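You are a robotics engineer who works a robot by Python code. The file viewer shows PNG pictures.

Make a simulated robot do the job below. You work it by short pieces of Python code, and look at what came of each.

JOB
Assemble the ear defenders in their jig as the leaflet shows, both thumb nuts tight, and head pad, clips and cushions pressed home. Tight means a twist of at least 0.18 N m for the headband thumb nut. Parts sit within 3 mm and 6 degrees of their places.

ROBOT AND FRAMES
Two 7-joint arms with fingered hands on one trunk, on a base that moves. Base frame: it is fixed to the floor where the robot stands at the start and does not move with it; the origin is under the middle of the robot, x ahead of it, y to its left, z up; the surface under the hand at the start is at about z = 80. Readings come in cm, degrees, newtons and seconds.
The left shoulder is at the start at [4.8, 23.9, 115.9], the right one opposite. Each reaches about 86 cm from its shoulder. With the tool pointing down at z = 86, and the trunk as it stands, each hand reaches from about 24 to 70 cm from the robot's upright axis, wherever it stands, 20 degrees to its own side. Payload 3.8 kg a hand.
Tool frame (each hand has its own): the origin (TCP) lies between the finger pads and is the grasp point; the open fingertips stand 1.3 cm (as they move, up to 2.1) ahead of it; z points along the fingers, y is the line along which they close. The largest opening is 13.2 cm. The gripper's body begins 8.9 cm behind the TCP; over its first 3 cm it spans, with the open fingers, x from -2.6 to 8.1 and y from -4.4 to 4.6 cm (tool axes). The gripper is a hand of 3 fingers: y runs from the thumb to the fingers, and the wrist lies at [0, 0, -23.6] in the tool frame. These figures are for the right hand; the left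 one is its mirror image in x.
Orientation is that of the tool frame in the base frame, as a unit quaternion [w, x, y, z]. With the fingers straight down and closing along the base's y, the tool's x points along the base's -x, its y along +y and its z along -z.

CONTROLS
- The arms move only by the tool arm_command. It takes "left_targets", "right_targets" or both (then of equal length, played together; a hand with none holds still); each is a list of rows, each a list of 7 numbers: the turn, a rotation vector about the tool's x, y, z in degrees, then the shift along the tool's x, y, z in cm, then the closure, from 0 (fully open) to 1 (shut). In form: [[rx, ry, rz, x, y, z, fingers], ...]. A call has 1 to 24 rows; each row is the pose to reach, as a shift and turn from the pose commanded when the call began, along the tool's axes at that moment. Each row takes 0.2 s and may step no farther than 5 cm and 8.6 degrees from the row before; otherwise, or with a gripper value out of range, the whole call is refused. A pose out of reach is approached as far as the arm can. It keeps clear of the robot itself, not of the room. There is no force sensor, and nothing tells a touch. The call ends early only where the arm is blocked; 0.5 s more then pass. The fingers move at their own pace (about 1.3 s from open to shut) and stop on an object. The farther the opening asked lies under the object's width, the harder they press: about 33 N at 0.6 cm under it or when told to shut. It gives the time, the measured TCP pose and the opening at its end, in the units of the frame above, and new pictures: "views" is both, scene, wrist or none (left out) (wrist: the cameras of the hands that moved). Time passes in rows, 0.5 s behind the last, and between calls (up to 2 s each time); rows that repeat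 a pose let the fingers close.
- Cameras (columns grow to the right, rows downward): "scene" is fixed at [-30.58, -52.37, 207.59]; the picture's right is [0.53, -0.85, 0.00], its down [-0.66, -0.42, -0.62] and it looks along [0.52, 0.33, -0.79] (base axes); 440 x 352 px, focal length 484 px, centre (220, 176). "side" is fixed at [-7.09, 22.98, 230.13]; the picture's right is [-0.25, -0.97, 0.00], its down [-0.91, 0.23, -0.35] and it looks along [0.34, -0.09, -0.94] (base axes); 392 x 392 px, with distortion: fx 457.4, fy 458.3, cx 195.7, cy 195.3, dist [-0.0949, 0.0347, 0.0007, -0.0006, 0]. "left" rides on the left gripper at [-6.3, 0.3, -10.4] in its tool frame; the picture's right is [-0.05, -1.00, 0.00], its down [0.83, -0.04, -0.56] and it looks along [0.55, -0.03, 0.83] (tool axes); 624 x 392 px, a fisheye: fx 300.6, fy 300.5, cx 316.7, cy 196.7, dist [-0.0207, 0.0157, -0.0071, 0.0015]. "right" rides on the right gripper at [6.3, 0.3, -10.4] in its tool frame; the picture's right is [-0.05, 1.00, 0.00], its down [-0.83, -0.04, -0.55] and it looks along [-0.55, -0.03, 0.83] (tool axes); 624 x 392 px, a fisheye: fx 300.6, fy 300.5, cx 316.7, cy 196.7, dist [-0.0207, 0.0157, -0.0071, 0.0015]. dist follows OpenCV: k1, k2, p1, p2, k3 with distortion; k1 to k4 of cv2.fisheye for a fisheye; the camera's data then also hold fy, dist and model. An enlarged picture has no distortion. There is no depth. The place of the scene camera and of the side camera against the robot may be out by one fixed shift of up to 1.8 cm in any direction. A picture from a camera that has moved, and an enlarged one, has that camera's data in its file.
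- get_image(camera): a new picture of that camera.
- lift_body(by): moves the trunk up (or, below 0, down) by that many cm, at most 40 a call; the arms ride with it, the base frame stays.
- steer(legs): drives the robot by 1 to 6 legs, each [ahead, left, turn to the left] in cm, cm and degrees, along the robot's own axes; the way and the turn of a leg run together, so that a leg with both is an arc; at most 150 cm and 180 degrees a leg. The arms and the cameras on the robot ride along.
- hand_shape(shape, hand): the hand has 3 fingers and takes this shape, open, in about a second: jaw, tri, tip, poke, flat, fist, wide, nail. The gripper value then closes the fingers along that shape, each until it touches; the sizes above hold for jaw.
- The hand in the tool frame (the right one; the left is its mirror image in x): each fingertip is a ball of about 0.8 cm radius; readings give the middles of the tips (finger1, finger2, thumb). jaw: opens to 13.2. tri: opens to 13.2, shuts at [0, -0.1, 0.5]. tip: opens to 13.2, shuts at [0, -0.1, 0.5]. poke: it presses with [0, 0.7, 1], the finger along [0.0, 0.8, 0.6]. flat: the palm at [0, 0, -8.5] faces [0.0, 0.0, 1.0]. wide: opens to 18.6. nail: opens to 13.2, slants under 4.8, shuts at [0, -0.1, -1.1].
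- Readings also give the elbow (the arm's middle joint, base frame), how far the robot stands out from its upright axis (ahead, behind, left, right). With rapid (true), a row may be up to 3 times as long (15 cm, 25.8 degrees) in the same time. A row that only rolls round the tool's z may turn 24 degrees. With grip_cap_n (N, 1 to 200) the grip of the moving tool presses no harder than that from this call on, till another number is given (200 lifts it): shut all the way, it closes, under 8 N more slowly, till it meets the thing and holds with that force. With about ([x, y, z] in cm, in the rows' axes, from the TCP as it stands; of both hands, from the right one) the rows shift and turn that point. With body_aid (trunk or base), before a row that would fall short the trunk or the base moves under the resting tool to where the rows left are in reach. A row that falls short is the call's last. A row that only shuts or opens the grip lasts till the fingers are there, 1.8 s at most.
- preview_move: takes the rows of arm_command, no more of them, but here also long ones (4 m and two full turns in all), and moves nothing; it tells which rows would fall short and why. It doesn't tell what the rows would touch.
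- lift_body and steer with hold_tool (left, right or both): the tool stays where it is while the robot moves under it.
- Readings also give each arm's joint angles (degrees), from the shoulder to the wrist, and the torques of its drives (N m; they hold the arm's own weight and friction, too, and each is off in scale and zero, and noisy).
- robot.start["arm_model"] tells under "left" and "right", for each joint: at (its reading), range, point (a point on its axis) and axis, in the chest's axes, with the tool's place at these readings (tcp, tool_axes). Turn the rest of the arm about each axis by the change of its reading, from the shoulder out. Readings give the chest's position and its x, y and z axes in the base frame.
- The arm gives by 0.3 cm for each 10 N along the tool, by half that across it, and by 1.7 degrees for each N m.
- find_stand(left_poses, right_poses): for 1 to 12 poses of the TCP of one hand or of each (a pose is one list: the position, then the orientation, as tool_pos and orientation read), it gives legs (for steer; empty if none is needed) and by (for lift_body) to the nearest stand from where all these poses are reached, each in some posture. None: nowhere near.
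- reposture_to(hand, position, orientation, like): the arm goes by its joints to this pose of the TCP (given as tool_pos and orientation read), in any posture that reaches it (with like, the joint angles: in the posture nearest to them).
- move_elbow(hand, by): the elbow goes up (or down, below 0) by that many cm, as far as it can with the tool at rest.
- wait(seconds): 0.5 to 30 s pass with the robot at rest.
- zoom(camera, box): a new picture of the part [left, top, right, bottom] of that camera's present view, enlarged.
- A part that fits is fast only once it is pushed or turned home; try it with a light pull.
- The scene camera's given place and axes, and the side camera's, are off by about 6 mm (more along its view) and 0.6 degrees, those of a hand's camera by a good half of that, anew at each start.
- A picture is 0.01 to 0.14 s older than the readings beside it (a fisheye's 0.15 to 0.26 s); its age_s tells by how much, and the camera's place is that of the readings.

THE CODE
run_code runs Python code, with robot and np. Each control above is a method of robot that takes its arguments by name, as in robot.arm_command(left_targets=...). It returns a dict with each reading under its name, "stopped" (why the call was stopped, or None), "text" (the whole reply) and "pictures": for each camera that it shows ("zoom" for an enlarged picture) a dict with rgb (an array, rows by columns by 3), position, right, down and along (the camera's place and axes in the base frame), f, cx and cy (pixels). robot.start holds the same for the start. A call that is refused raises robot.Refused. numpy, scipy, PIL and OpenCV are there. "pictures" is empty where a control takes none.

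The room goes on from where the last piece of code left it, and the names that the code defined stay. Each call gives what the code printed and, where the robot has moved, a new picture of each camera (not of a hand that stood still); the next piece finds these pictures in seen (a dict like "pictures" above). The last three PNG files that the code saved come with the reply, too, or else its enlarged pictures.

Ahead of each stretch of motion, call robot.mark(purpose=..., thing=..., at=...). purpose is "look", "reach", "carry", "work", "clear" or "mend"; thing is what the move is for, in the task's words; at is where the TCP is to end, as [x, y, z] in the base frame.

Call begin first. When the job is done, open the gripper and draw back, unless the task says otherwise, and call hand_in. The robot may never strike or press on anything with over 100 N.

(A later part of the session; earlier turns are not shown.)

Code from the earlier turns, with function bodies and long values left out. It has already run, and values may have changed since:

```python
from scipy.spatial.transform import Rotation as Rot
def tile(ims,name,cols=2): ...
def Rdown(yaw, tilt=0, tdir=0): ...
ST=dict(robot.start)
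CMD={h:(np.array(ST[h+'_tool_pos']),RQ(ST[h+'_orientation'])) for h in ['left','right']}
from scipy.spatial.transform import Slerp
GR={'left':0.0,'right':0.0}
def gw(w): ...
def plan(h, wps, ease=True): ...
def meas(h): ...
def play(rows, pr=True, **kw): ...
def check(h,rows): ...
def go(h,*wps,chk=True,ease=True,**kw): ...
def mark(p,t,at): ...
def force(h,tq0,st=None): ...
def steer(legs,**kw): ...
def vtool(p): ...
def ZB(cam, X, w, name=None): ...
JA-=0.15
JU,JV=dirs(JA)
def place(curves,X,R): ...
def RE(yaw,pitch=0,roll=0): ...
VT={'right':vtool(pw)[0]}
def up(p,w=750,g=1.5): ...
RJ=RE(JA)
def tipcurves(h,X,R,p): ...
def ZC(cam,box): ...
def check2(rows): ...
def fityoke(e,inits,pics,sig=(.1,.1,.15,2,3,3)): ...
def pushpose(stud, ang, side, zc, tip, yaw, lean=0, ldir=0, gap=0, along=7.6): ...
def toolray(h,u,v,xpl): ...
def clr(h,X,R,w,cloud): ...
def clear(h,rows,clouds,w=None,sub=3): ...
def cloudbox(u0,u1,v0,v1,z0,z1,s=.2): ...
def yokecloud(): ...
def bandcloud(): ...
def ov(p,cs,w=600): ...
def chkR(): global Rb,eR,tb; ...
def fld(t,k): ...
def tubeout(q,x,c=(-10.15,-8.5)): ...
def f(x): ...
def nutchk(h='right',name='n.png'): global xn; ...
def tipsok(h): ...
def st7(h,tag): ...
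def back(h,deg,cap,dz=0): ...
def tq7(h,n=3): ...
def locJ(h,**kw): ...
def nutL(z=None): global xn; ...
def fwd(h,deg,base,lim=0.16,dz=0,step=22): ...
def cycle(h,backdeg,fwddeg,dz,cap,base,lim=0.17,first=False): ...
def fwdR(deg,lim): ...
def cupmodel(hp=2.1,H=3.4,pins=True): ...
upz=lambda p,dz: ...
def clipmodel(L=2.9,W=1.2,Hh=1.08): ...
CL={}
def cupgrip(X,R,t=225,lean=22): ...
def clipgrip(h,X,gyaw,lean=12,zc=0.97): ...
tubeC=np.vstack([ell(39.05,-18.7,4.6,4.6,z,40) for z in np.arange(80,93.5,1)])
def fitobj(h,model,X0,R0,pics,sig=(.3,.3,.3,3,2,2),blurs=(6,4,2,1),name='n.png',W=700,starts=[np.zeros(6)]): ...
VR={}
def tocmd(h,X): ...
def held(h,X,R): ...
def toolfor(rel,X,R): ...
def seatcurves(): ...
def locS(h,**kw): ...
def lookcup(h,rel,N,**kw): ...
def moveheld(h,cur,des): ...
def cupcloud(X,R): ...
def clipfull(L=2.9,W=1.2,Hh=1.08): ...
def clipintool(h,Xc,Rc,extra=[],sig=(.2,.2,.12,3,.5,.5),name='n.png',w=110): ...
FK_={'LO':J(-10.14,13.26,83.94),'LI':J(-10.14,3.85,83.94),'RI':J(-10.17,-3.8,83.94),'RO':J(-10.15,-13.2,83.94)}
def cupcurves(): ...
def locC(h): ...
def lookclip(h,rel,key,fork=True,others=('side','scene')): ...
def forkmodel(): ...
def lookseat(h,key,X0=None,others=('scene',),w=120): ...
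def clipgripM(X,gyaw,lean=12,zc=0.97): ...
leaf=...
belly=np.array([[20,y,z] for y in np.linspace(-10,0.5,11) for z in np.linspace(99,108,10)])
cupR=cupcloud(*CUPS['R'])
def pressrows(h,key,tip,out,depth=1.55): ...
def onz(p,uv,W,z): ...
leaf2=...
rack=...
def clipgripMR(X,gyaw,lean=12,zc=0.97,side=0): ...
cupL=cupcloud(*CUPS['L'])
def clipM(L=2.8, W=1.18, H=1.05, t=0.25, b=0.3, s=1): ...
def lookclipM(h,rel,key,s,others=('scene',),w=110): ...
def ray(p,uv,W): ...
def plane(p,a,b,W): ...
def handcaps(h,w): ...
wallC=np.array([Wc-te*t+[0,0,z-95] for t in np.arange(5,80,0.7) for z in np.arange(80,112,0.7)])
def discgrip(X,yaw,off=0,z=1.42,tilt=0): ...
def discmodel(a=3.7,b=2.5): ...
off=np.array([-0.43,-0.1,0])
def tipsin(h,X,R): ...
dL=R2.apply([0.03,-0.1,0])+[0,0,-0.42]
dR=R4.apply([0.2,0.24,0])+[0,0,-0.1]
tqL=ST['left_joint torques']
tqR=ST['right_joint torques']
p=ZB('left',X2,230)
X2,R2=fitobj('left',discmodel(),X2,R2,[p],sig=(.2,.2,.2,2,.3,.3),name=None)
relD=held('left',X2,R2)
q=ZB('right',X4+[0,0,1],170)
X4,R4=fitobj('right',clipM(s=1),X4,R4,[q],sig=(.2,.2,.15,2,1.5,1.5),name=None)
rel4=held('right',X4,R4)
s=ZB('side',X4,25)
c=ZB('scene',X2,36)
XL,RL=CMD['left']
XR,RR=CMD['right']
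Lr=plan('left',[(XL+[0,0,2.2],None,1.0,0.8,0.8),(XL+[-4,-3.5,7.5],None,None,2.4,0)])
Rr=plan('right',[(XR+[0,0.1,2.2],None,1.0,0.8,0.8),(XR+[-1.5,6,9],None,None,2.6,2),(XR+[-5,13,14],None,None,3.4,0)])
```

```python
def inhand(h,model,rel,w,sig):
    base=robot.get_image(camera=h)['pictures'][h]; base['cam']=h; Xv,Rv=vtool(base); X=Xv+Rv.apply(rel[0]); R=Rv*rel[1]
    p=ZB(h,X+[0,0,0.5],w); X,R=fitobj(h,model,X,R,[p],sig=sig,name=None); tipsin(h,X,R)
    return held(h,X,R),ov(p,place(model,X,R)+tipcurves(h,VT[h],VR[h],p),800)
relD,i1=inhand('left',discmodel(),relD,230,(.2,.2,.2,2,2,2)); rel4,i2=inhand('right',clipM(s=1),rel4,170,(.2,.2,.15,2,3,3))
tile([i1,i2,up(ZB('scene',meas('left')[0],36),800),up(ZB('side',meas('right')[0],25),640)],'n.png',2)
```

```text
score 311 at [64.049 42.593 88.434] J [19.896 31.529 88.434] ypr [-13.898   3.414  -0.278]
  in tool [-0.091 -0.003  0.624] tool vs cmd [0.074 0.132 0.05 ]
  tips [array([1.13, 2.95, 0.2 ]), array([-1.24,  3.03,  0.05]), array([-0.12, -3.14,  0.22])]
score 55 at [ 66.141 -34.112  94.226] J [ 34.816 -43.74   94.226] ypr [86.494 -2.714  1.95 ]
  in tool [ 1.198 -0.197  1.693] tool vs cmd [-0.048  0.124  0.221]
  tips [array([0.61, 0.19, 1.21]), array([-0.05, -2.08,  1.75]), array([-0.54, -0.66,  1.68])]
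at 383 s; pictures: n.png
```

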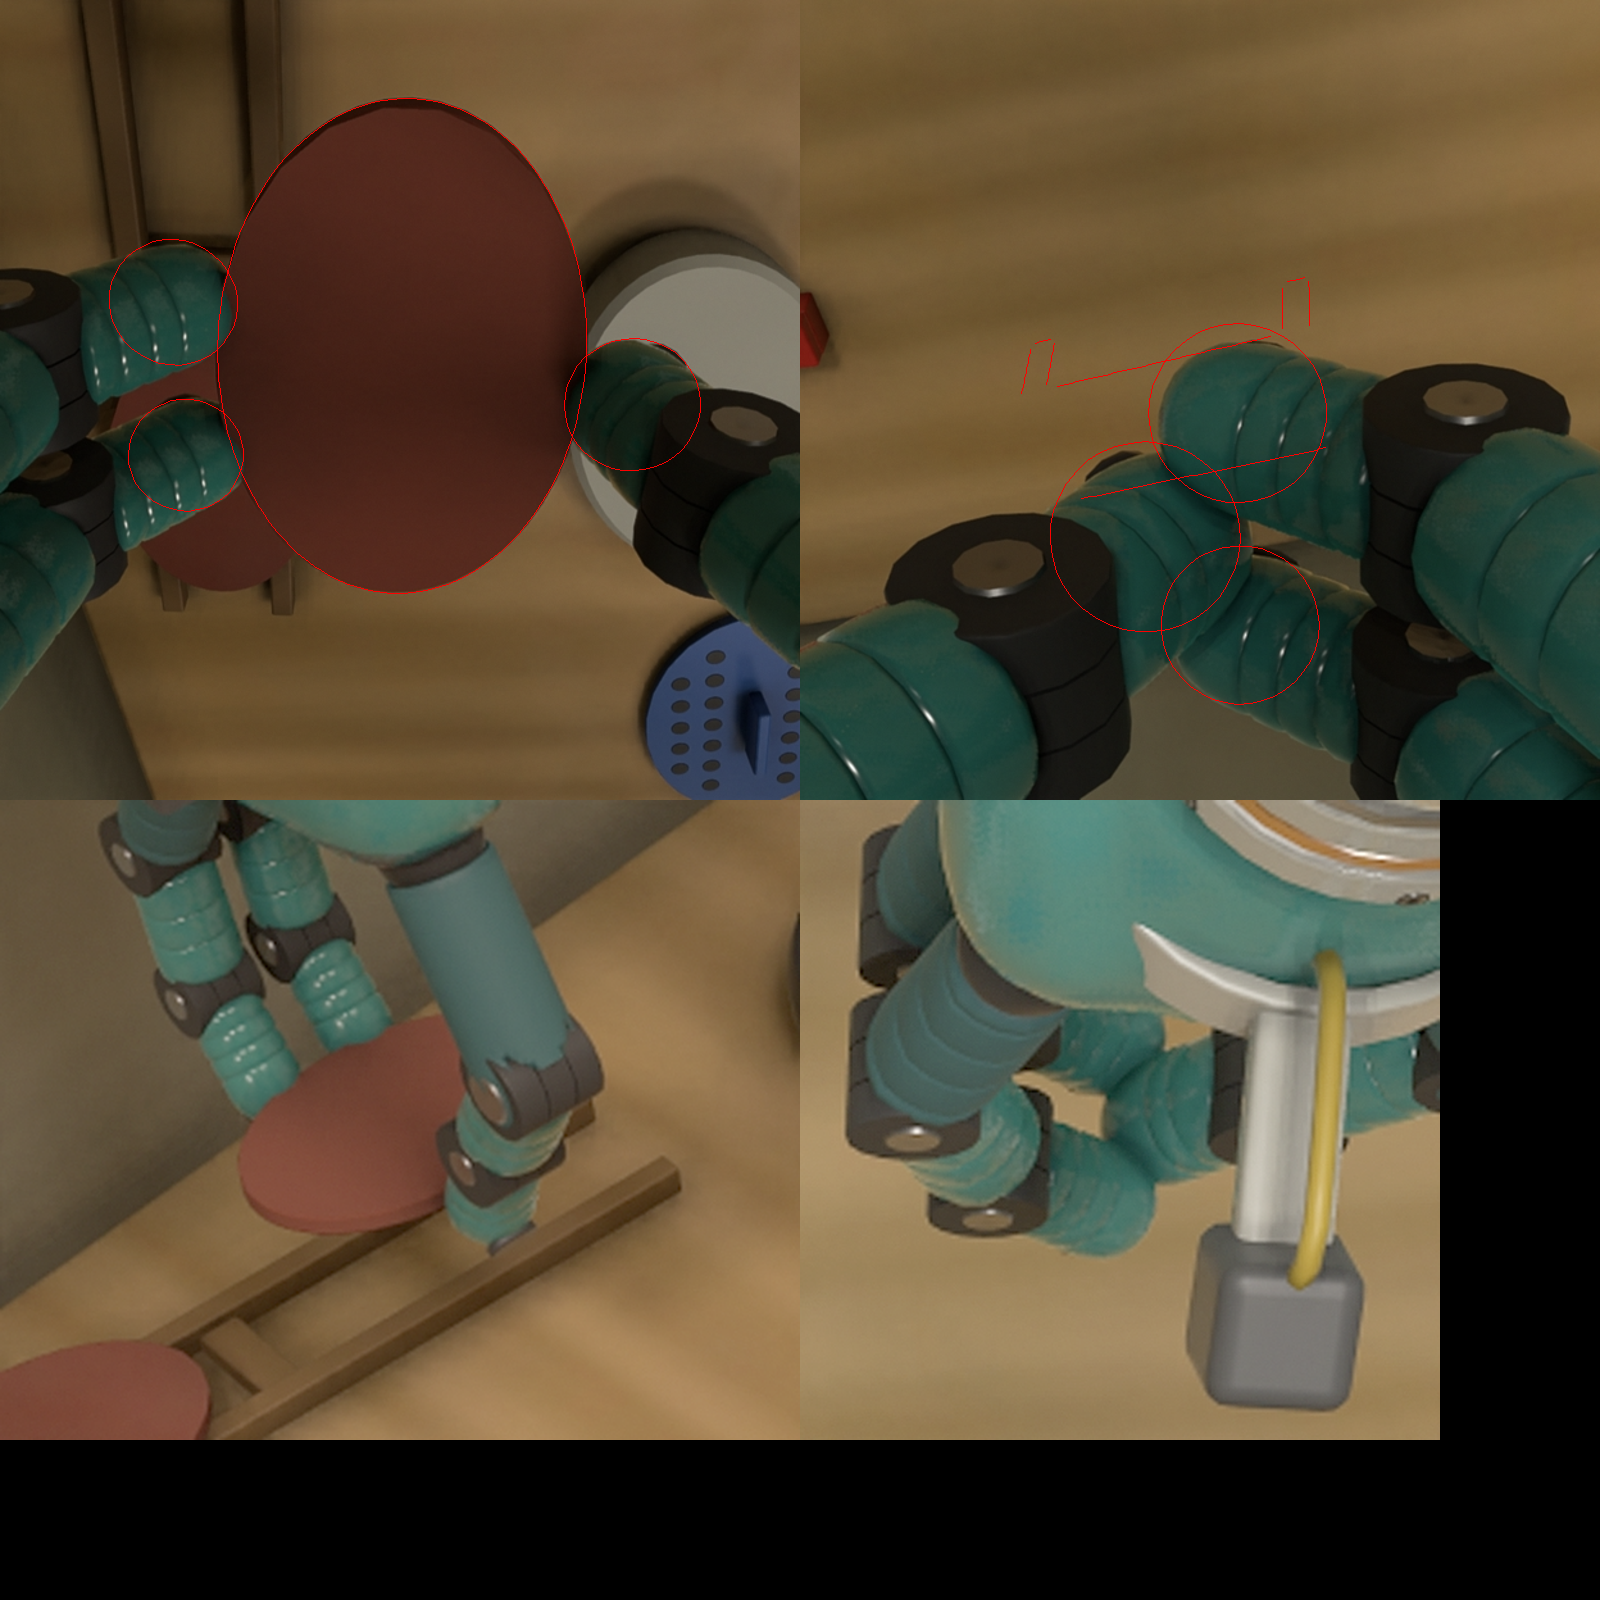

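```python
q=ZB('right',CL['4'][:3],60); X4,R4=fitobj('right',clipM(s=1),np.array([71.6,-47.3,80.15]),RE(86.9),[q],sig=(.3,.3,.1,4,.3,.3),name=None,blurs=(10,6,4,2,1))
s=ZB('side',CL['4'][:3],16); c=ZB('scene',CL['4'][:3],16)
Xf,Rf=fitobj('right',clipfull(2.8,1.18,1.05),CL['4'][:3],RE(86.9),[s,c],sig=(.3,.3,.1,4,.3,.3),name=None); print(CL['4'])
tile([ov(q,place(clipM(s=1),X4,R4),650),ov(s,place(clipfull(2.8,1.18,1.05),Xf,Rf),650),ov(c,place(clipfull(2.8,1.18,1.05),Xf,Rf),650)],'n.png',3)
print('last grasp cmd',XR)
```

```text
score 295 at [ 71.219 -46.783  80.365] J [ 41.947 -55.381  80.365] ypr [75.327  0.161 -0.212]
  in tool [ -4.365 -10.444  17.266] tool vs cmd [-0.048  0.124  0.221]
score 418 at [ 71.584 -47.587  80.031] J [ 42.442 -56.112  80.031] ypr [76.817  0.165  0.08 ]
[ 71.656 -47.477  80.001  86.871]
last grasp cmd [ 72.013 -47.284  81.917]
at 383 s; pictures: n.png
```

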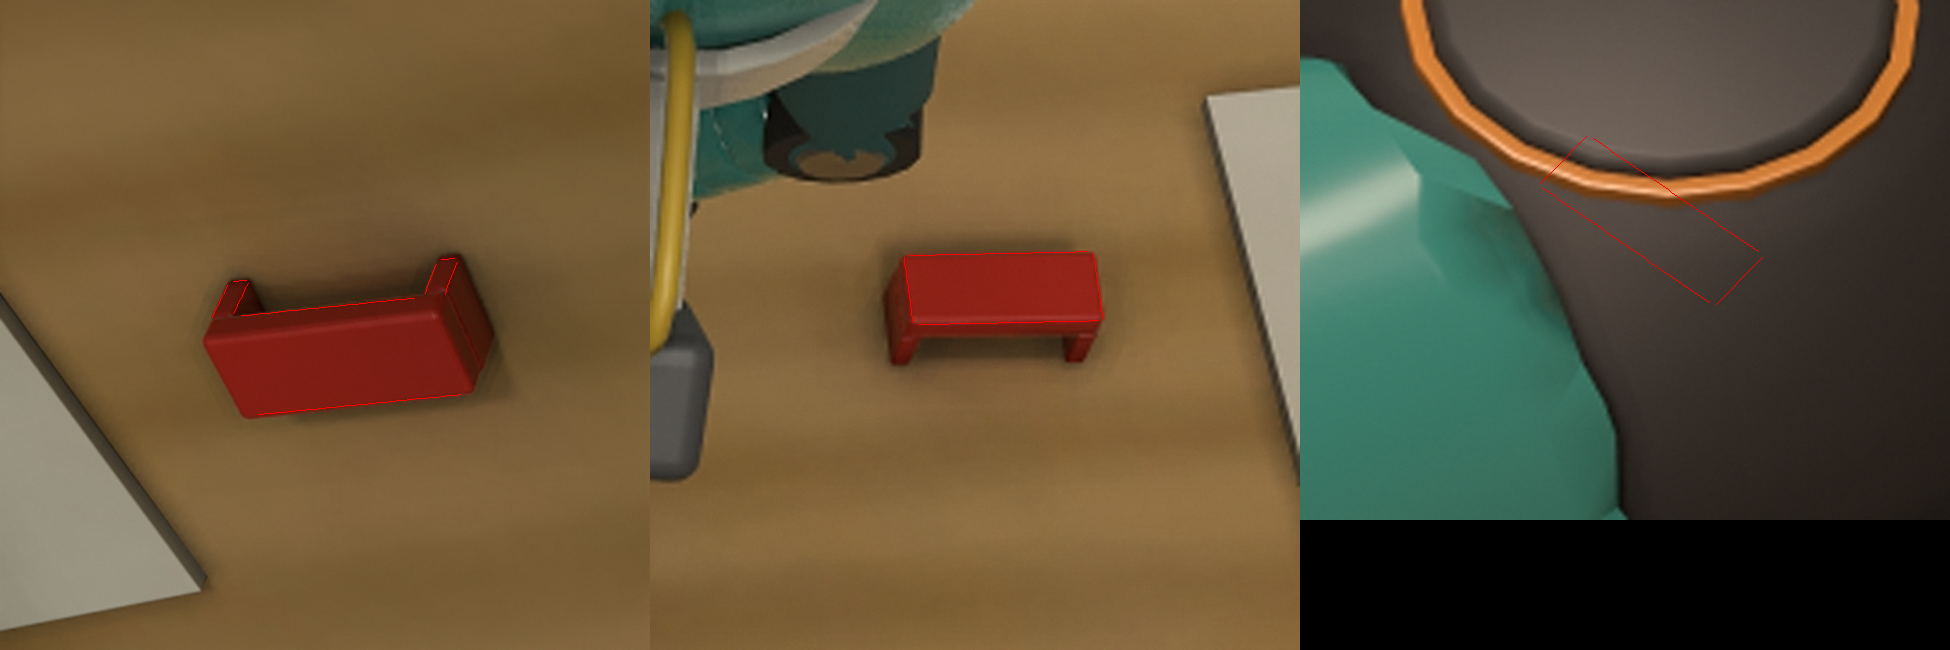

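```python
Cc=XR+RR.apply([0.6,0,0.47])-RE(87).apply([-0.09,-0.01,1.12])+[-0.07,-0.11,0]; print(Cc)
Xg4c,Rg4=clipgripMR(Cc,76.3,12,zc=0.9,side=1)
Rr=plan('right',[(Xg4c+[-0.8,4,7],Rg4,gw(4.3),3,2.5),(Xg4c+[0,0,2.6],None,None,1.8,1.0),(Xg4c+[0,0,0.35],None,None,0.7,0)])
clear('right',Rr+[(Xg4c-[0,0,.3],Rg4,.67)],{'leaf2':leaf2[:540]+[0,0,0.2],'base':leaf2[540:]+[0,0,.3],'rack':rack},w=4.3)
mark('mend','clip 4',Xg4c)
if check('right',Rr): r=play({'right':Rr},grip_cap_n=8)
```

```text
[ 71.479 -47.153  80.208]
{'leaf2': (np.float64(1.51), 'cap', 17, 'row', 10.0), 'base': (np.float64(0.57), 'cap', 10, 'row', 13.0), 'rack': (np.float64(4.4), 'cap', 16, 'row', 13.0)}
12 rows; every row is in reach
t=386.1 right at [ 72.03 -47.38  82.14] d=[0.135 0.034 0.1  ] dR=[ 0.141 -0.074  0.253] w=4.26 elbow=[39.05, -48.76, 113.61] v=-62.7
   q=[85.1, 62.2, -82.2, 56.0, 92.0, -62.6, -46.7] tq=[16.82, 7.95, 3.39, -0.54, -0.02, 0.24, -0.01]
   tips=[[1.14, 2.86, 0.53], [-1.22, 2.89, 0.44], [0.02, -3.02, 0.44]]
at 386 s; pictures: scene, right, side
```

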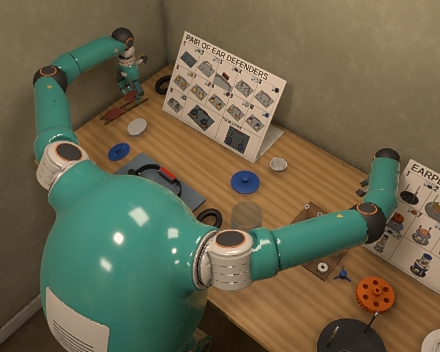

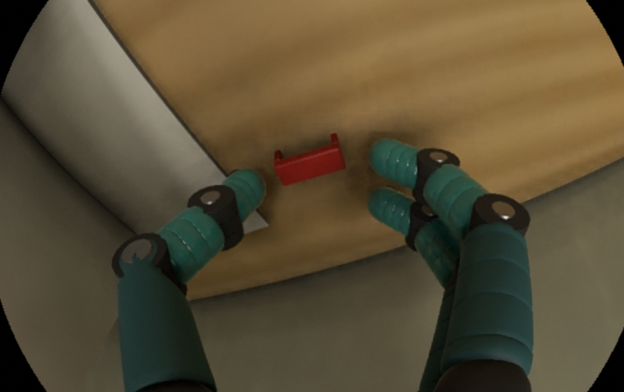

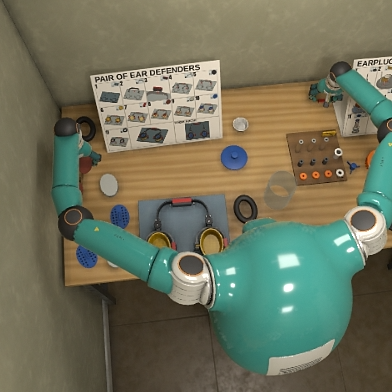

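```python
X4=Cc+[0,0,0.1]; q=ZB('right',X4+[0,0,1],170); X4,R4=fitobj('right',clipM(s=1),X4,RE(76.3),[q],sig=(.25,.25,.15,2,.5,.5),name=None,blurs=(10,6,4,2,1)); tipsin('right',X4,R4)
s=ZB('side',X4,25); tile([ov(q,place(clipM(s=1),X4,R4)+tipcurves('right',VT['right'],VR['right'],q),800),up(s,800)],'n.png',2)
```

```text
score 342 at [ 71.559 -47.39   80.231] J [ 42.385 -55.922  80.231] ypr [76.666 -0.042  0.128]
  in tool [ 0.789 -0.224  1.832] tool vs cmd [ 0.082 -0.046  0.153]
  tips [array([ 3.08, -0.24,  1.33]), array([ 2.46, -2.45,  1.9 ]), array([-2.87,  0.33,  1.4 ])]
at 386 s; pictures: n.png
```

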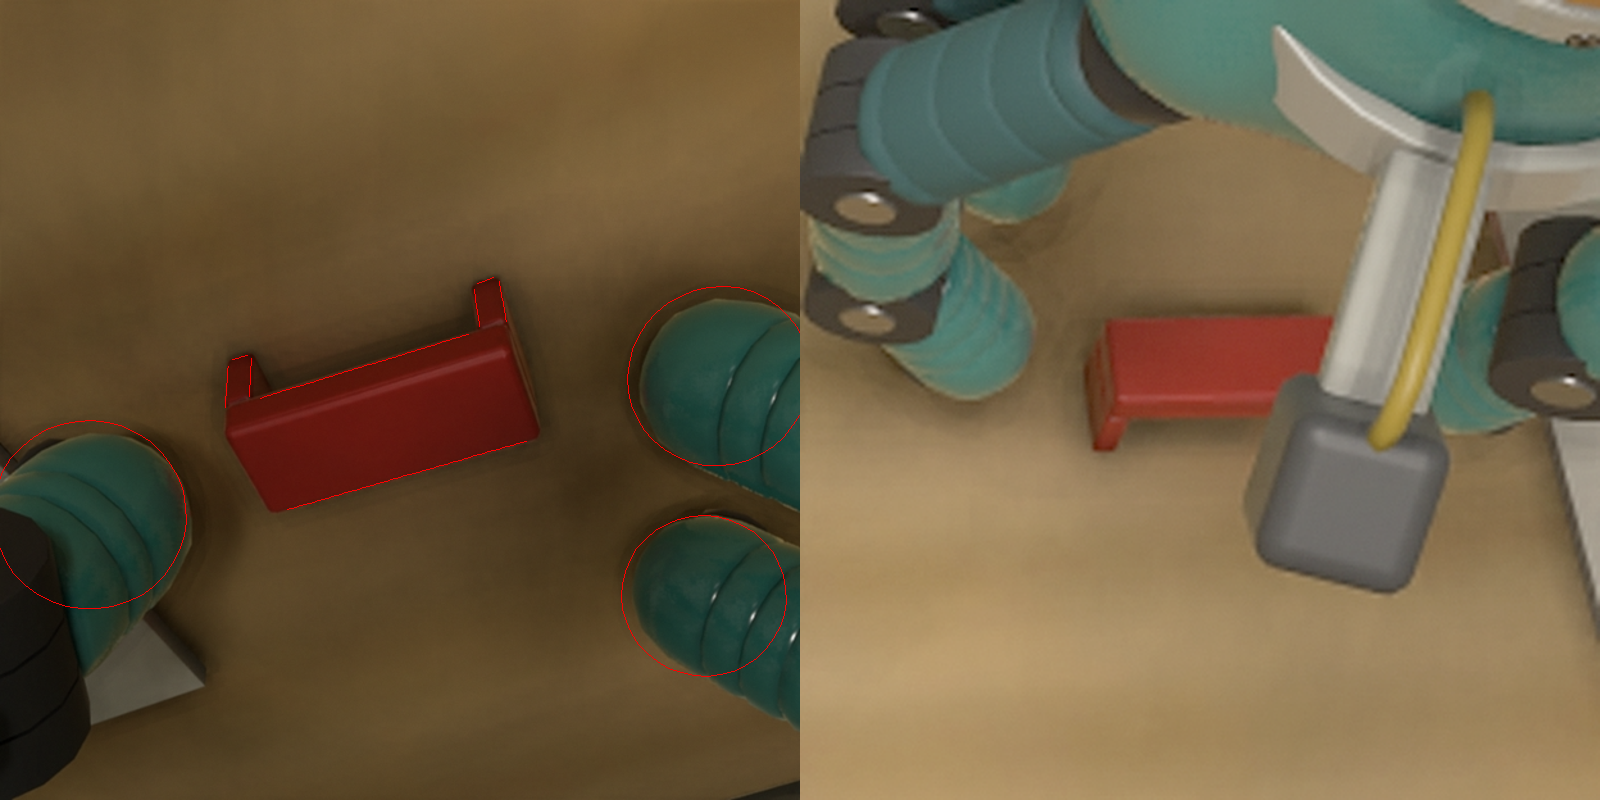

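```python
XR,RR=CMD['right']; dR=R4.apply([-0.13,0.03,0])+[0,0,-0.5]; tqR=ST['right_joint torques']
Rr=[(XR+dR*k,RR,GR['right']) for k in (0.4,0.8,1)]+[(XR+dR,RR,1.0)]*3
r=play({'right':Rr},grip_cap_n=8); print(force('right',tqR)); t=np.array(ST['right_fingertips']); print(np.linalg.norm(t[0]-t[2]))
```

```text
t=388.0 right at [ 71.95 -47.39  81.65] d=[0.114 0.144 0.11 ] dR=[ 0.275 -0.105  0.045] w=2.15 elbow=[38.38, -48.42, 113.25] v=-62.5
   q=[84.6, 62.0, -82.0, 55.5, 92.2, -62.2, -47.1] tq=[14.65, 8.69, 2.22, -0.21, -0.17, -0.16, -0.11]
   tips=[[1.18, 2.25, 0.55], [-1.23, 1.65, 0.54], [0.03, -2.05, 0.36]]
[ 1.622  1.416  2.245 -0.065  0.095 -0.123]
4.45517676416997
at 388 s; pictures: scene, right, side
```

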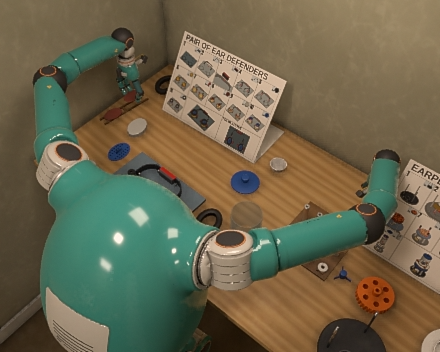

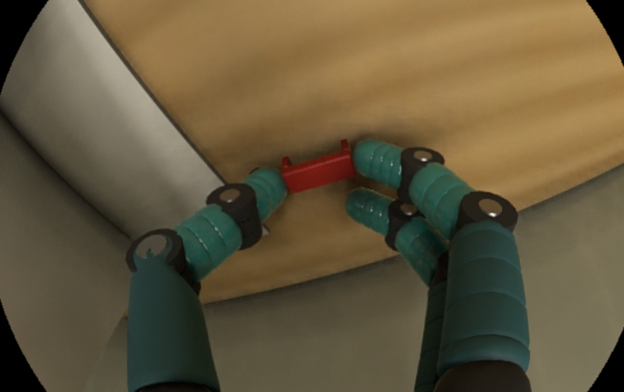

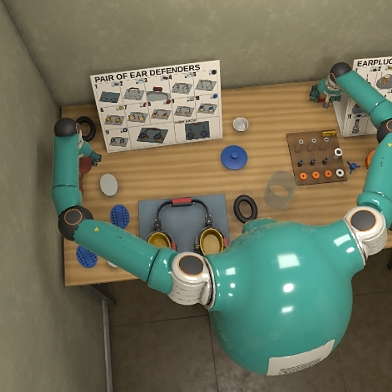

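```python
q=ZB('right',X4+[0,0,1],170); X4,R4=fitobj('right',clipM(s=1),X4,R4,[q],sig=(.2,.2,.15,2,1.5,1.5),name=None); tipsin('right',X4,R4); rel4=held('right',X4,R4)
s=ZB('side',X4,25); tile([ov(q,place(clipM(s=1),X4,R4)+tipcurves('right',VT['right'],VR['right'],q),800),up(s,800)],'n.png',2)
```

```text
score 273 at [ 71.621 -47.382  80.361] J [ 42.444 -55.903  80.361] ypr [76.269 -0.002 -0.571]
  in tool [ 0.602 -0.089  1.377] tool vs cmd [0.064 0.019 0.295]
  tips [array([2.42, 0.08, 0.8 ]), array([ 1.19, -2.03,  1.25]), array([-2.03,  0.19,  1.02])]
at 388 s; pictures: n.png
```

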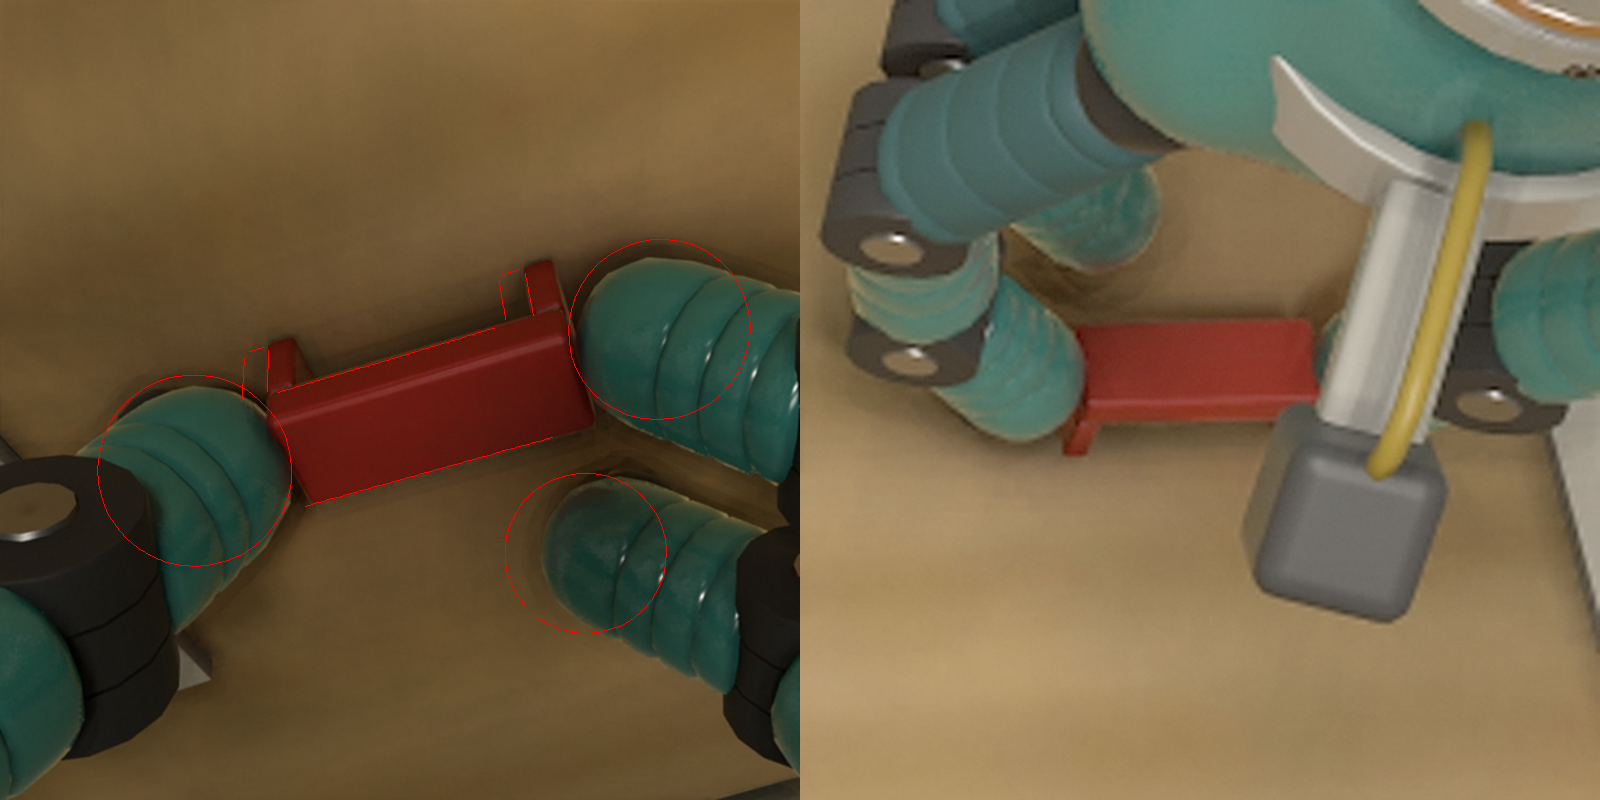

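```python
XR,RR=CMD['right']
Rr=[(XR,RR,1.0)]*6+plan('right',[(XR+[0,0.1,1.8],None,1.0,0.6,0)],ease=False)
mark('carry','clip 4',XR+[-5,13,14]); r=play({'right':Rr}); t=np.array(ST['right_fingertips']); print(np.linalg.norm(t[0]-t[2]))
if np.linalg.norm(t[0]-t[2])>3.8:
    Rr=plan('right',[(XR+[-1.5,6,9],None,None,2.6,2),(XR+[-5,13,14],None,None,3.4,0)]); clear('right',Rr,{'leaf2':leaf2[:540],'rack':rack},w=2.8)
    if check('right',Rr): r=play({'right':Rr})
```

```text
t=390.5 right at [ 71.9  -47.47  83.4 ] d=[ 0.064 -0.036  0.06 ] dR=[ 0.031 -0.045  0.241] w=1.76 elbow=[38.09, -48.88, 114.01] v=-63.0
   q=[85.9, 63.4, -81.5, 57.3, 91.8, -64.1, -46.4] tq=[16.91, 8.33, 3.52, -0.83, 0.12, 0.2, -0.11]
   tips=[[1.12, 2.13, 0.46], [-1.22, 0.56, 0.47], [-0.03, -1.98, 0.37]]
4.268805453519755
{'leaf2': (np.float64(1.73), 'cap', 17, 'row', 0.3), 'rack': (np.float64(5.61), 'cap', 16, 'row', 0.3)}
8 rows; every row is in reach
t=392.6 right at [ 66.79 -34.48  95.57] d=[-0.046  0.054  0.03 ] dR=[-0.055 -0.017  0.009] w=1.76 elbow=[37.4, -49.66, 121.47] v=-63.9
   q=[100.7, 69.7, -82.7, 87.8, 89.7, -77.1, -19.2] tq=[15.83, 5.17, 5.35, -1.21, 0.1, 0.15, -0.12]
   tips=[[1.12, 2.13, 0.46], [-1.22, 0.56, 0.47], [-0.03, -1.98, 0.37]]
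at 393 s; pictures: scene, right, side
```

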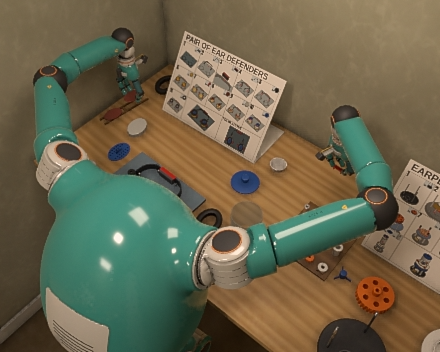

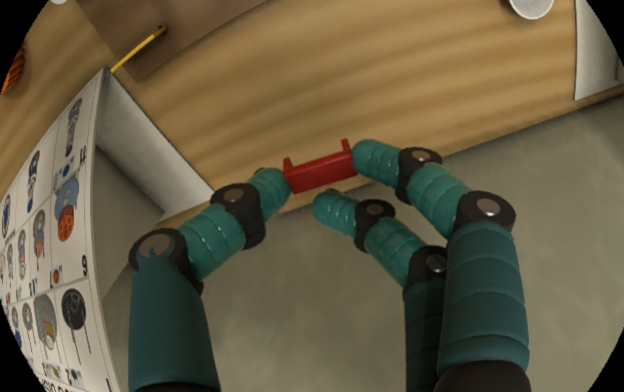

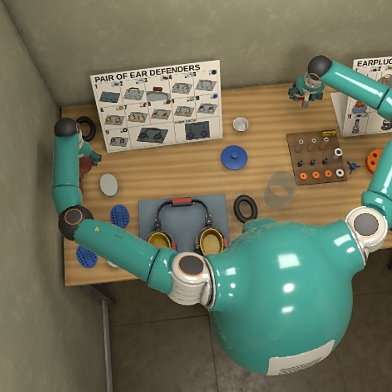

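```python
rel4=(rel4[0]+[0,0.22,0],rel4[1]); rel4,i2=inhand('right',clipM(s=1),rel4,170,(.15,.15,.15,2,3,3)); tile([i2],'n.png',1)
print((CMD['right'][1]*rel4[1]).as_euler('ZYX',degrees=True))
```

```text
score 450 at [ 66.617 -34.208  94.363] J [ 35.302 -43.755  94.363] ypr [76.872  2.157 -1.534]
  in tool [0.681 0.183 1.312] tool vs cmd [ 0.009 -0.078  0.239]
  tips [array([1.98, 0.03, 0.9 ]), array([-0.2 , -1.74,  1.18]), array([-2.29,  0.11,  0.9 ])]
[76.779  2.121 -1.481]
at 393 s; pictures: n.png
```

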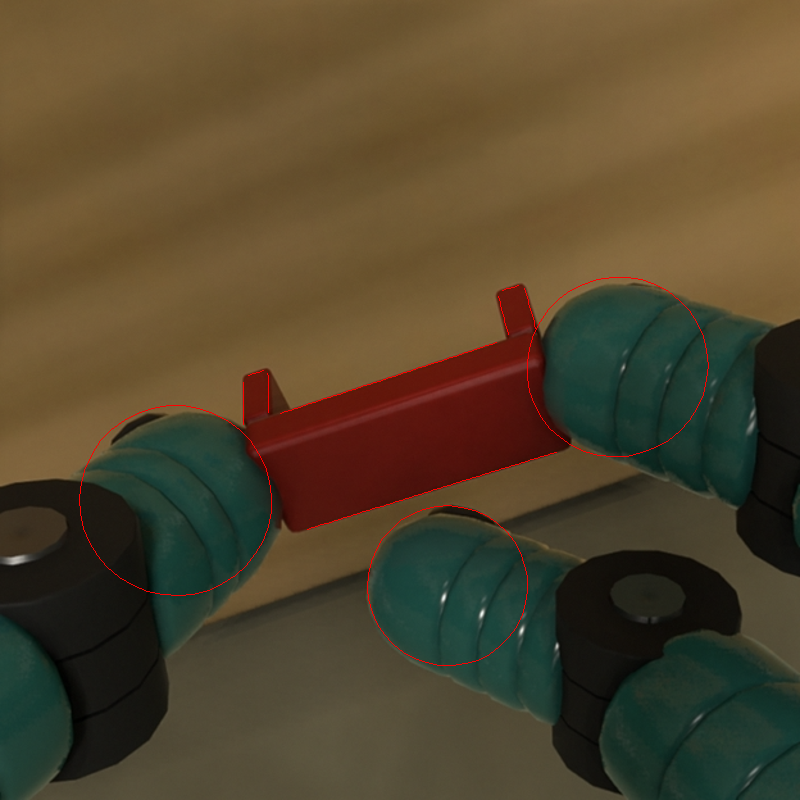

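```python
mark('carry','clip 4 to the right inner fork',FK_['RI']+[0,0,1]); r=steer([[-7.3,0,0]])
XL,RL=CMD['left']; XR,RR=CMD['right']
Xh,Rh=toolfor(rel4,FK_['RI']+[0,0,1.2]+0.05*JV,RJ*RE(180)); sl=Slerp([0,1],Rot.concatenate([RR,Rh])); print(Xh)
Rr=plan('right',[(np.array([45,-17,98.5]),sl(0.4),None,4.2,5),(np.array([31.5,7,92.5]),sl(0.9),None,4.2,3),(Xh+[0,0.1,1.6],Rh,None,2.6,1.0),(Xh,Rh,None,0.9,0)])
Lr=plan('left',[(np.array([40,33,90.5]),RE(JA)*Rdown(0),None,2.2,0)])
clear('right',Rr+[(Xh-[0,0,2],Rh,1.0)],{'tube':tubeC,'belly':belly,'cupR':cupR,'cupL':cupL},w=2.6); ok=check2({'left':Lr,'right':Rr})
```

```text
None [ 7.5  -4.65  0.  ] [0.41, -4.6, 0.1] [1.81, -4.64, 115.35]
10 previews; dX [-0.087 -0.025  0.036] dR [-0.036 -0.189 -0.051] tips [-0.018  0.027 -0.004 -0.005 -0.008 -0.013  0.018  0.055  0.018] rms 0.8651304989993108
t=394.2 left at [56.74 42.67 88.89] d=[ 0.087  0.025 -0.036] dR=[0.036 0.189 0.051] w=4.39 elbow=[26.92, 43.68, 115.72] v=26.4
   q=[81.0, 72.7, -67.3, 62.7, -86.6, 83.8, -96.9] tq=[13.84, 8.52, 6.1, -0.44, 0.02, 0.06, -0.13]
   tips=[[-1.19, 2.97, 0.5], [1.19, 3.01, 0.51], [-0.03, -3.14, 0.38]]
10 previews; dX [-0.006 -0.024  0.099] dR [ 0.111 -0.095  0.077] tips [ 0.082  0.067  0.04   0.022 -0.072 -0.082  0.033  0.084  0.041] rms 0.9616230719515141
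t=394.2 right at [ 59.47 -34.5   95.47] d=[ 0.006  0.024 -0.099] dR=[-0.111  0.095 -0.077] w=1.76 elbow=[29.96, -49.5, 121.46] v=-65.0
   q=[100.7, 69.7, -82.6, 87.7, 89.8, -77.0, -19.3] tq=[16.42, 4.94, 4.96, -0.61, -0.06, 0.04, -0.09]
   tips=[[1.12, 2.13, 0.46], [-1.22, 0.56, 0.47], [-0.03, -1.98, 0.37]]
[28.901 13.192 86.743]
{'tube': (np.float64(3.14), 'cap', 10, 'row', 7.3), 'belly': (np.float64(4.38), 'cap', 16, 'row', 14.3), 'cupR': (np.float64(0.32), 'cap', 10, 'row', 19.0), 'cupL': (np.float64(5.64), 'cap', 5, 'row', 18.7)}
18 rows; ['every row is in reach']
at 394 s; pictures: scene, right, left, side
```

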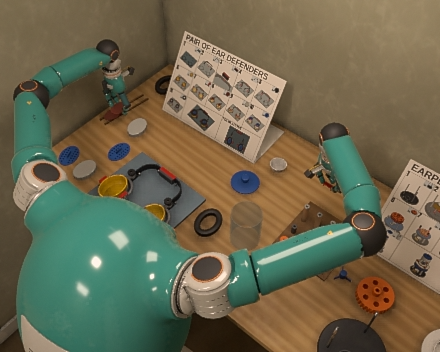

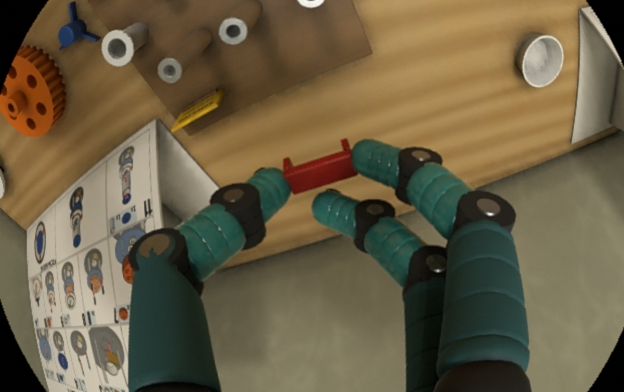

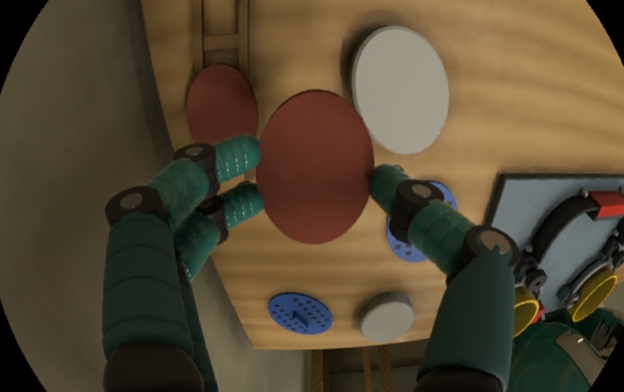

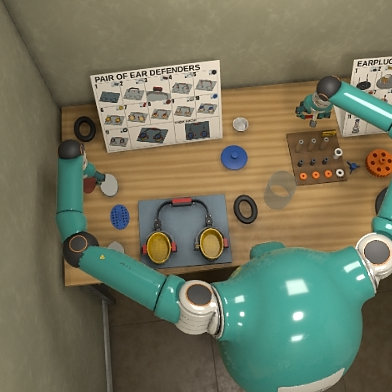

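```python
r=play({'left':Lr,'right':Rr})
```

```text
t=398.1 left at [40.04 32.98 90.81] d=[ 0.04 -0.02  0.31] dR=[-0.085  0.352  0.133] w=4.4 elbow=[16.1, 49.26, 120.98] v=30.1
   q=[72.5, 96.3, -64.0, 117.8, -85.0, 76.9, -59.4] tq=[7.85, 8.39, 6.64, -0.57, 0.07, -0.01, -0.14]
   tips=[[-1.19, 2.97, 0.5], [1.17, 2.93, 0.56], [-0.03, -3.14, 0.38]]
t=398.1 right at [28.97 13.01 86.79] d=[ 0.069 -0.182  0.047] dR=[-0.045  0.003 -0.095] w=1.76 elbow=[37.24, -19.21, 116.1] v=-33.9
   q=[107.0, 11.4, -84.7, 101.9, 81.9, -69.8, -39.2] tq=[14.34, 3.58, 4.67, 0.53, -0.06, 0.25, -0.02]
   tips=[[1.12, 2.13, 0.46], [-1.22, 0.56, 0.47], [-0.03, -1.98, 0.37]]
at 398 s; pictures: scene, right, left, side
```

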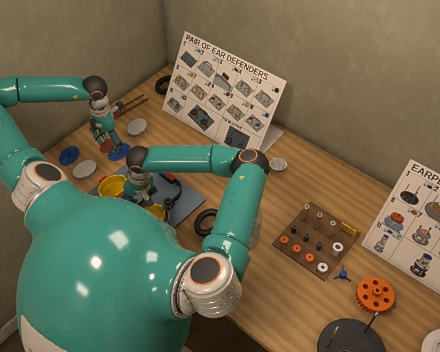

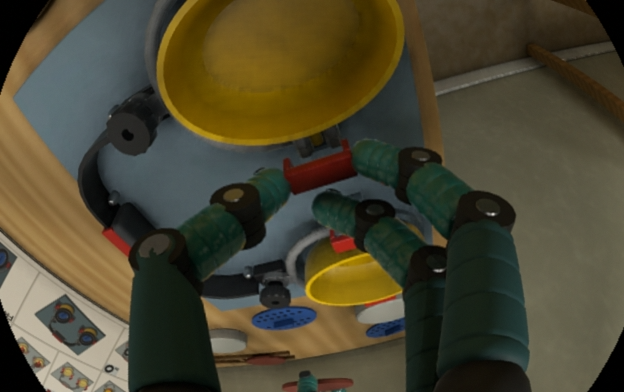

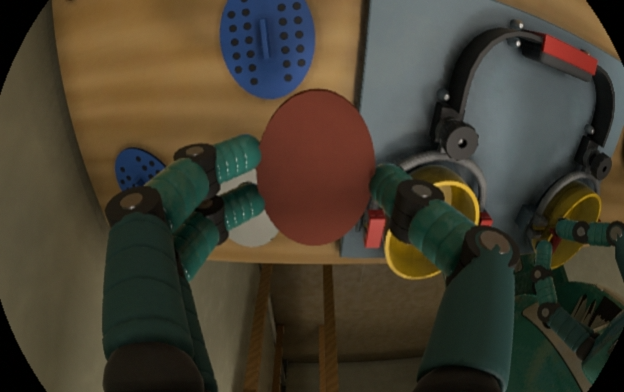

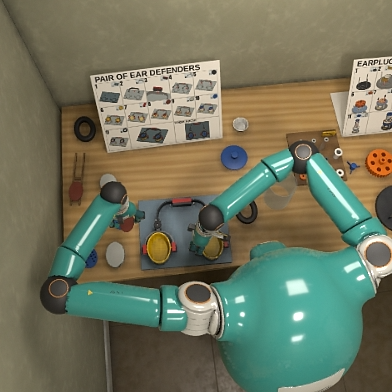

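```python
Xc4,Rc4=lookclipM('right',rel4,'RI',1,others=('side',))
```

```text
cam fit [ 0.257  0.081 -0.016 -0.047 -0.448  0.272] score 2359 tool [28.816 12.902 87.004] vs cmd [-0.085 -0.29   0.261] [-0.197 -0.045 -0.651]
score 428 at [28.386 12.657 85.592] J [-10.244  -3.962  85.592] ypr [169.223   0.613   0.361]
  in tool [0.644 0.18  1.338] tool vs cmd [-0.085 -0.29   0.261]
off fork [-0.024 -0.212  1.442] ypr in jig [178.874   0.613   0.361]
at 398 s; pictures: m.png
```

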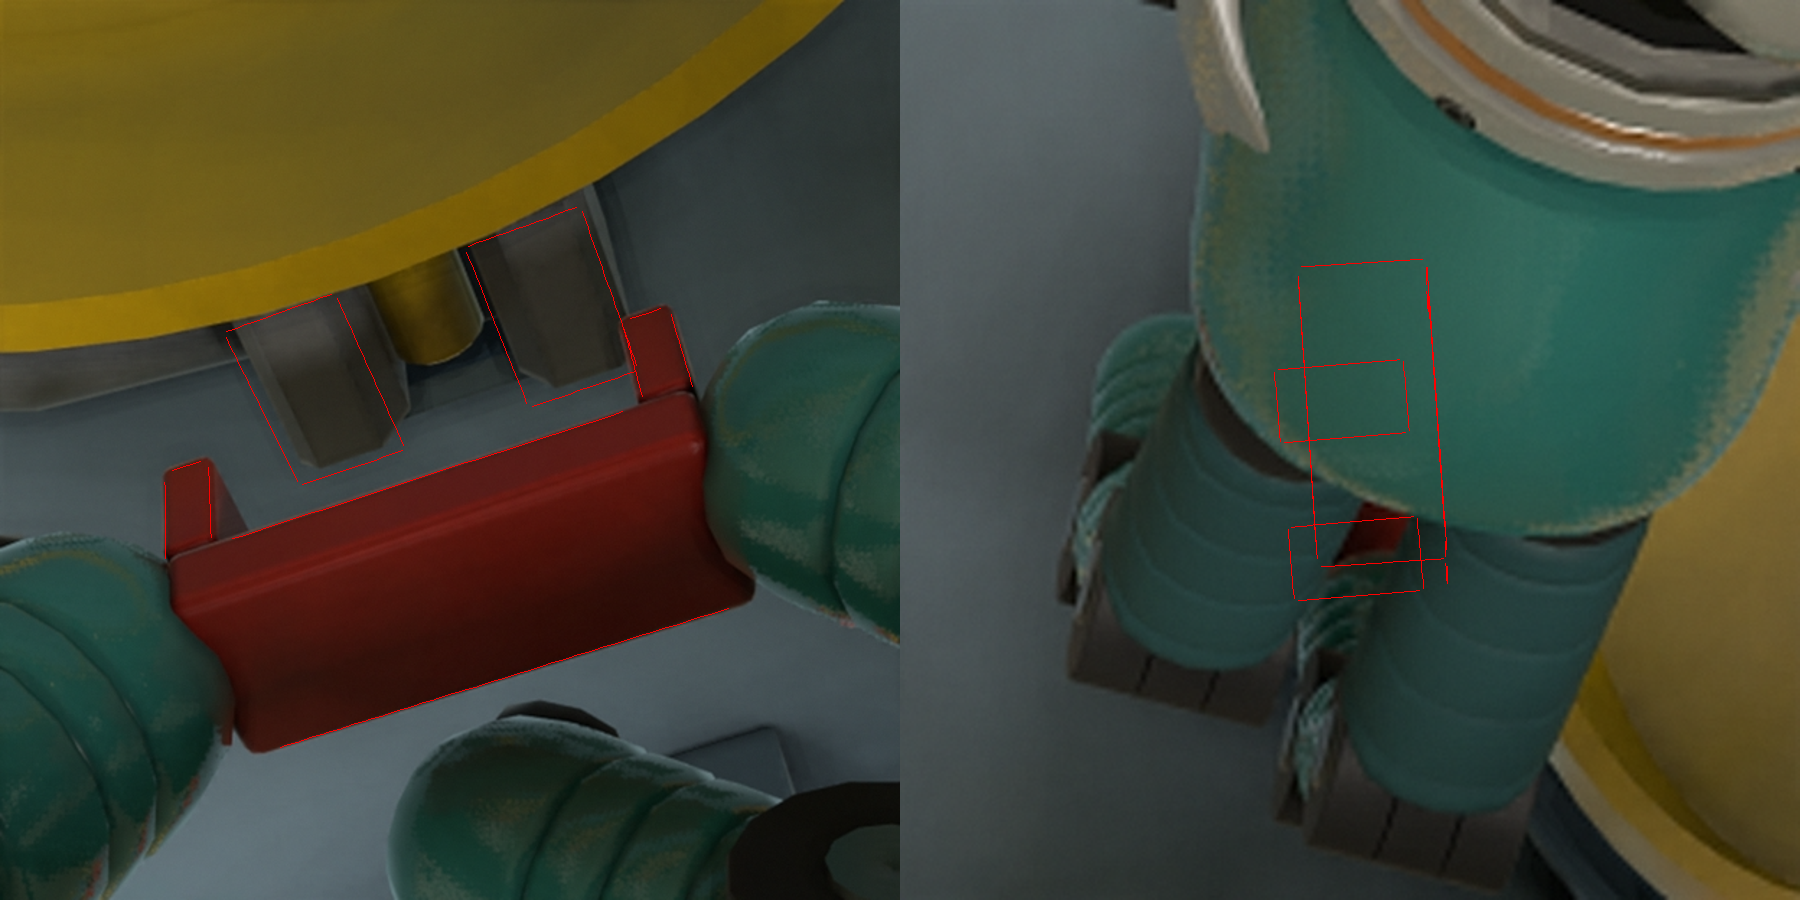

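```python
h='right'; rel4=held(h,Xc4,Rc4); des=(FK_['RI']-0.03*JU-0.03*JV+np.array([0,0,0.28]),RJ*RE(180.2,0,0))
Xn,Rn=moveheld(h,(Xc4,Rc4),des); print(Xn-CMD[h][0]); tq0=ST['right_joint torques']
r=go(h,(Xn+[0,0,0.65],Rn,None,0.4,0.2),(Xn,None,None,0.3,0),ease=False); print(force(h,tq0))
```

```text
[ 0.033  0.179 -1.164]
4 rows; every row is in reach
t=399.4 right at [28.8  13.37 85.53] d=[-0.134 -0.001 -0.049] dR=[-0.148 -0.157 -0.141] w=1.76 elbow=[37.08, -19.19, 114.84] v=-33.9
   q=[105.7, 10.7, -85.6, 100.8, 80.8, -68.6, -41.0] tq=[14.42, 4.02, 4.61, 0.4, -0.01, 0.29, -0.02]
   tips=[[1.12, 2.13, 0.46], [-1.22, 0.56, 0.47], [-0.03, -1.98, 0.37]]
[-0.351  0.274 -0.273 -0.054 -0.116 -0.017]
at 399 s; pictures: scene, right, side
```

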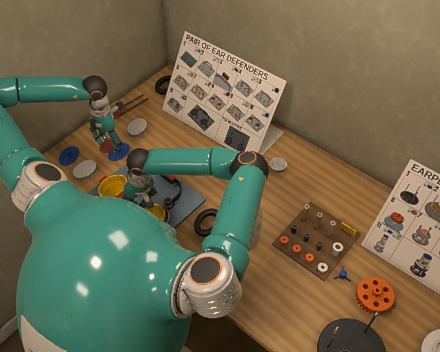

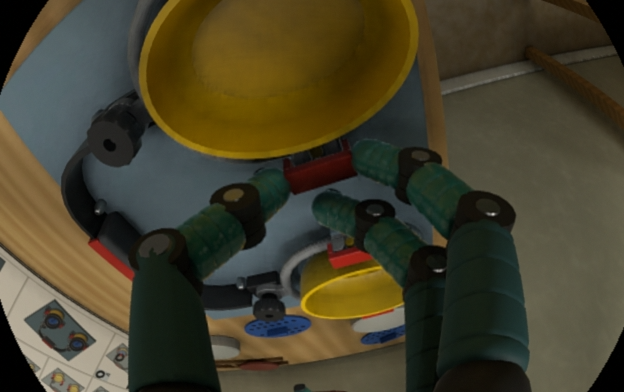

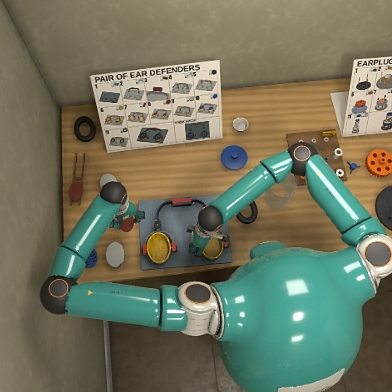

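```python
Xc4,Rc4=lookclipM('right',rel4,'RI',1,others=('left',),w=95)
```

```text
cam fit [ 0.228 -0.128  0.098  0.042 -0.438  0.312] score 2312 tool [28.824 13.191 85.609] vs cmd [-0.11 -0.18  0.03] [-0.28  -0.282 -0.673]
score 406 at [28.392 12.952 84.205] J [-10.288  -3.67   84.205] ypr [171.135  -0.492  -1.477]
  in tool [0.637 0.184 1.333] tool vs cmd [-0.11 -0.18  0.03]
off fork [-0.068  0.08   0.055] ypr in jig [-179.214   -0.492   -1.477]
at 399 s; pictures: m.png
```

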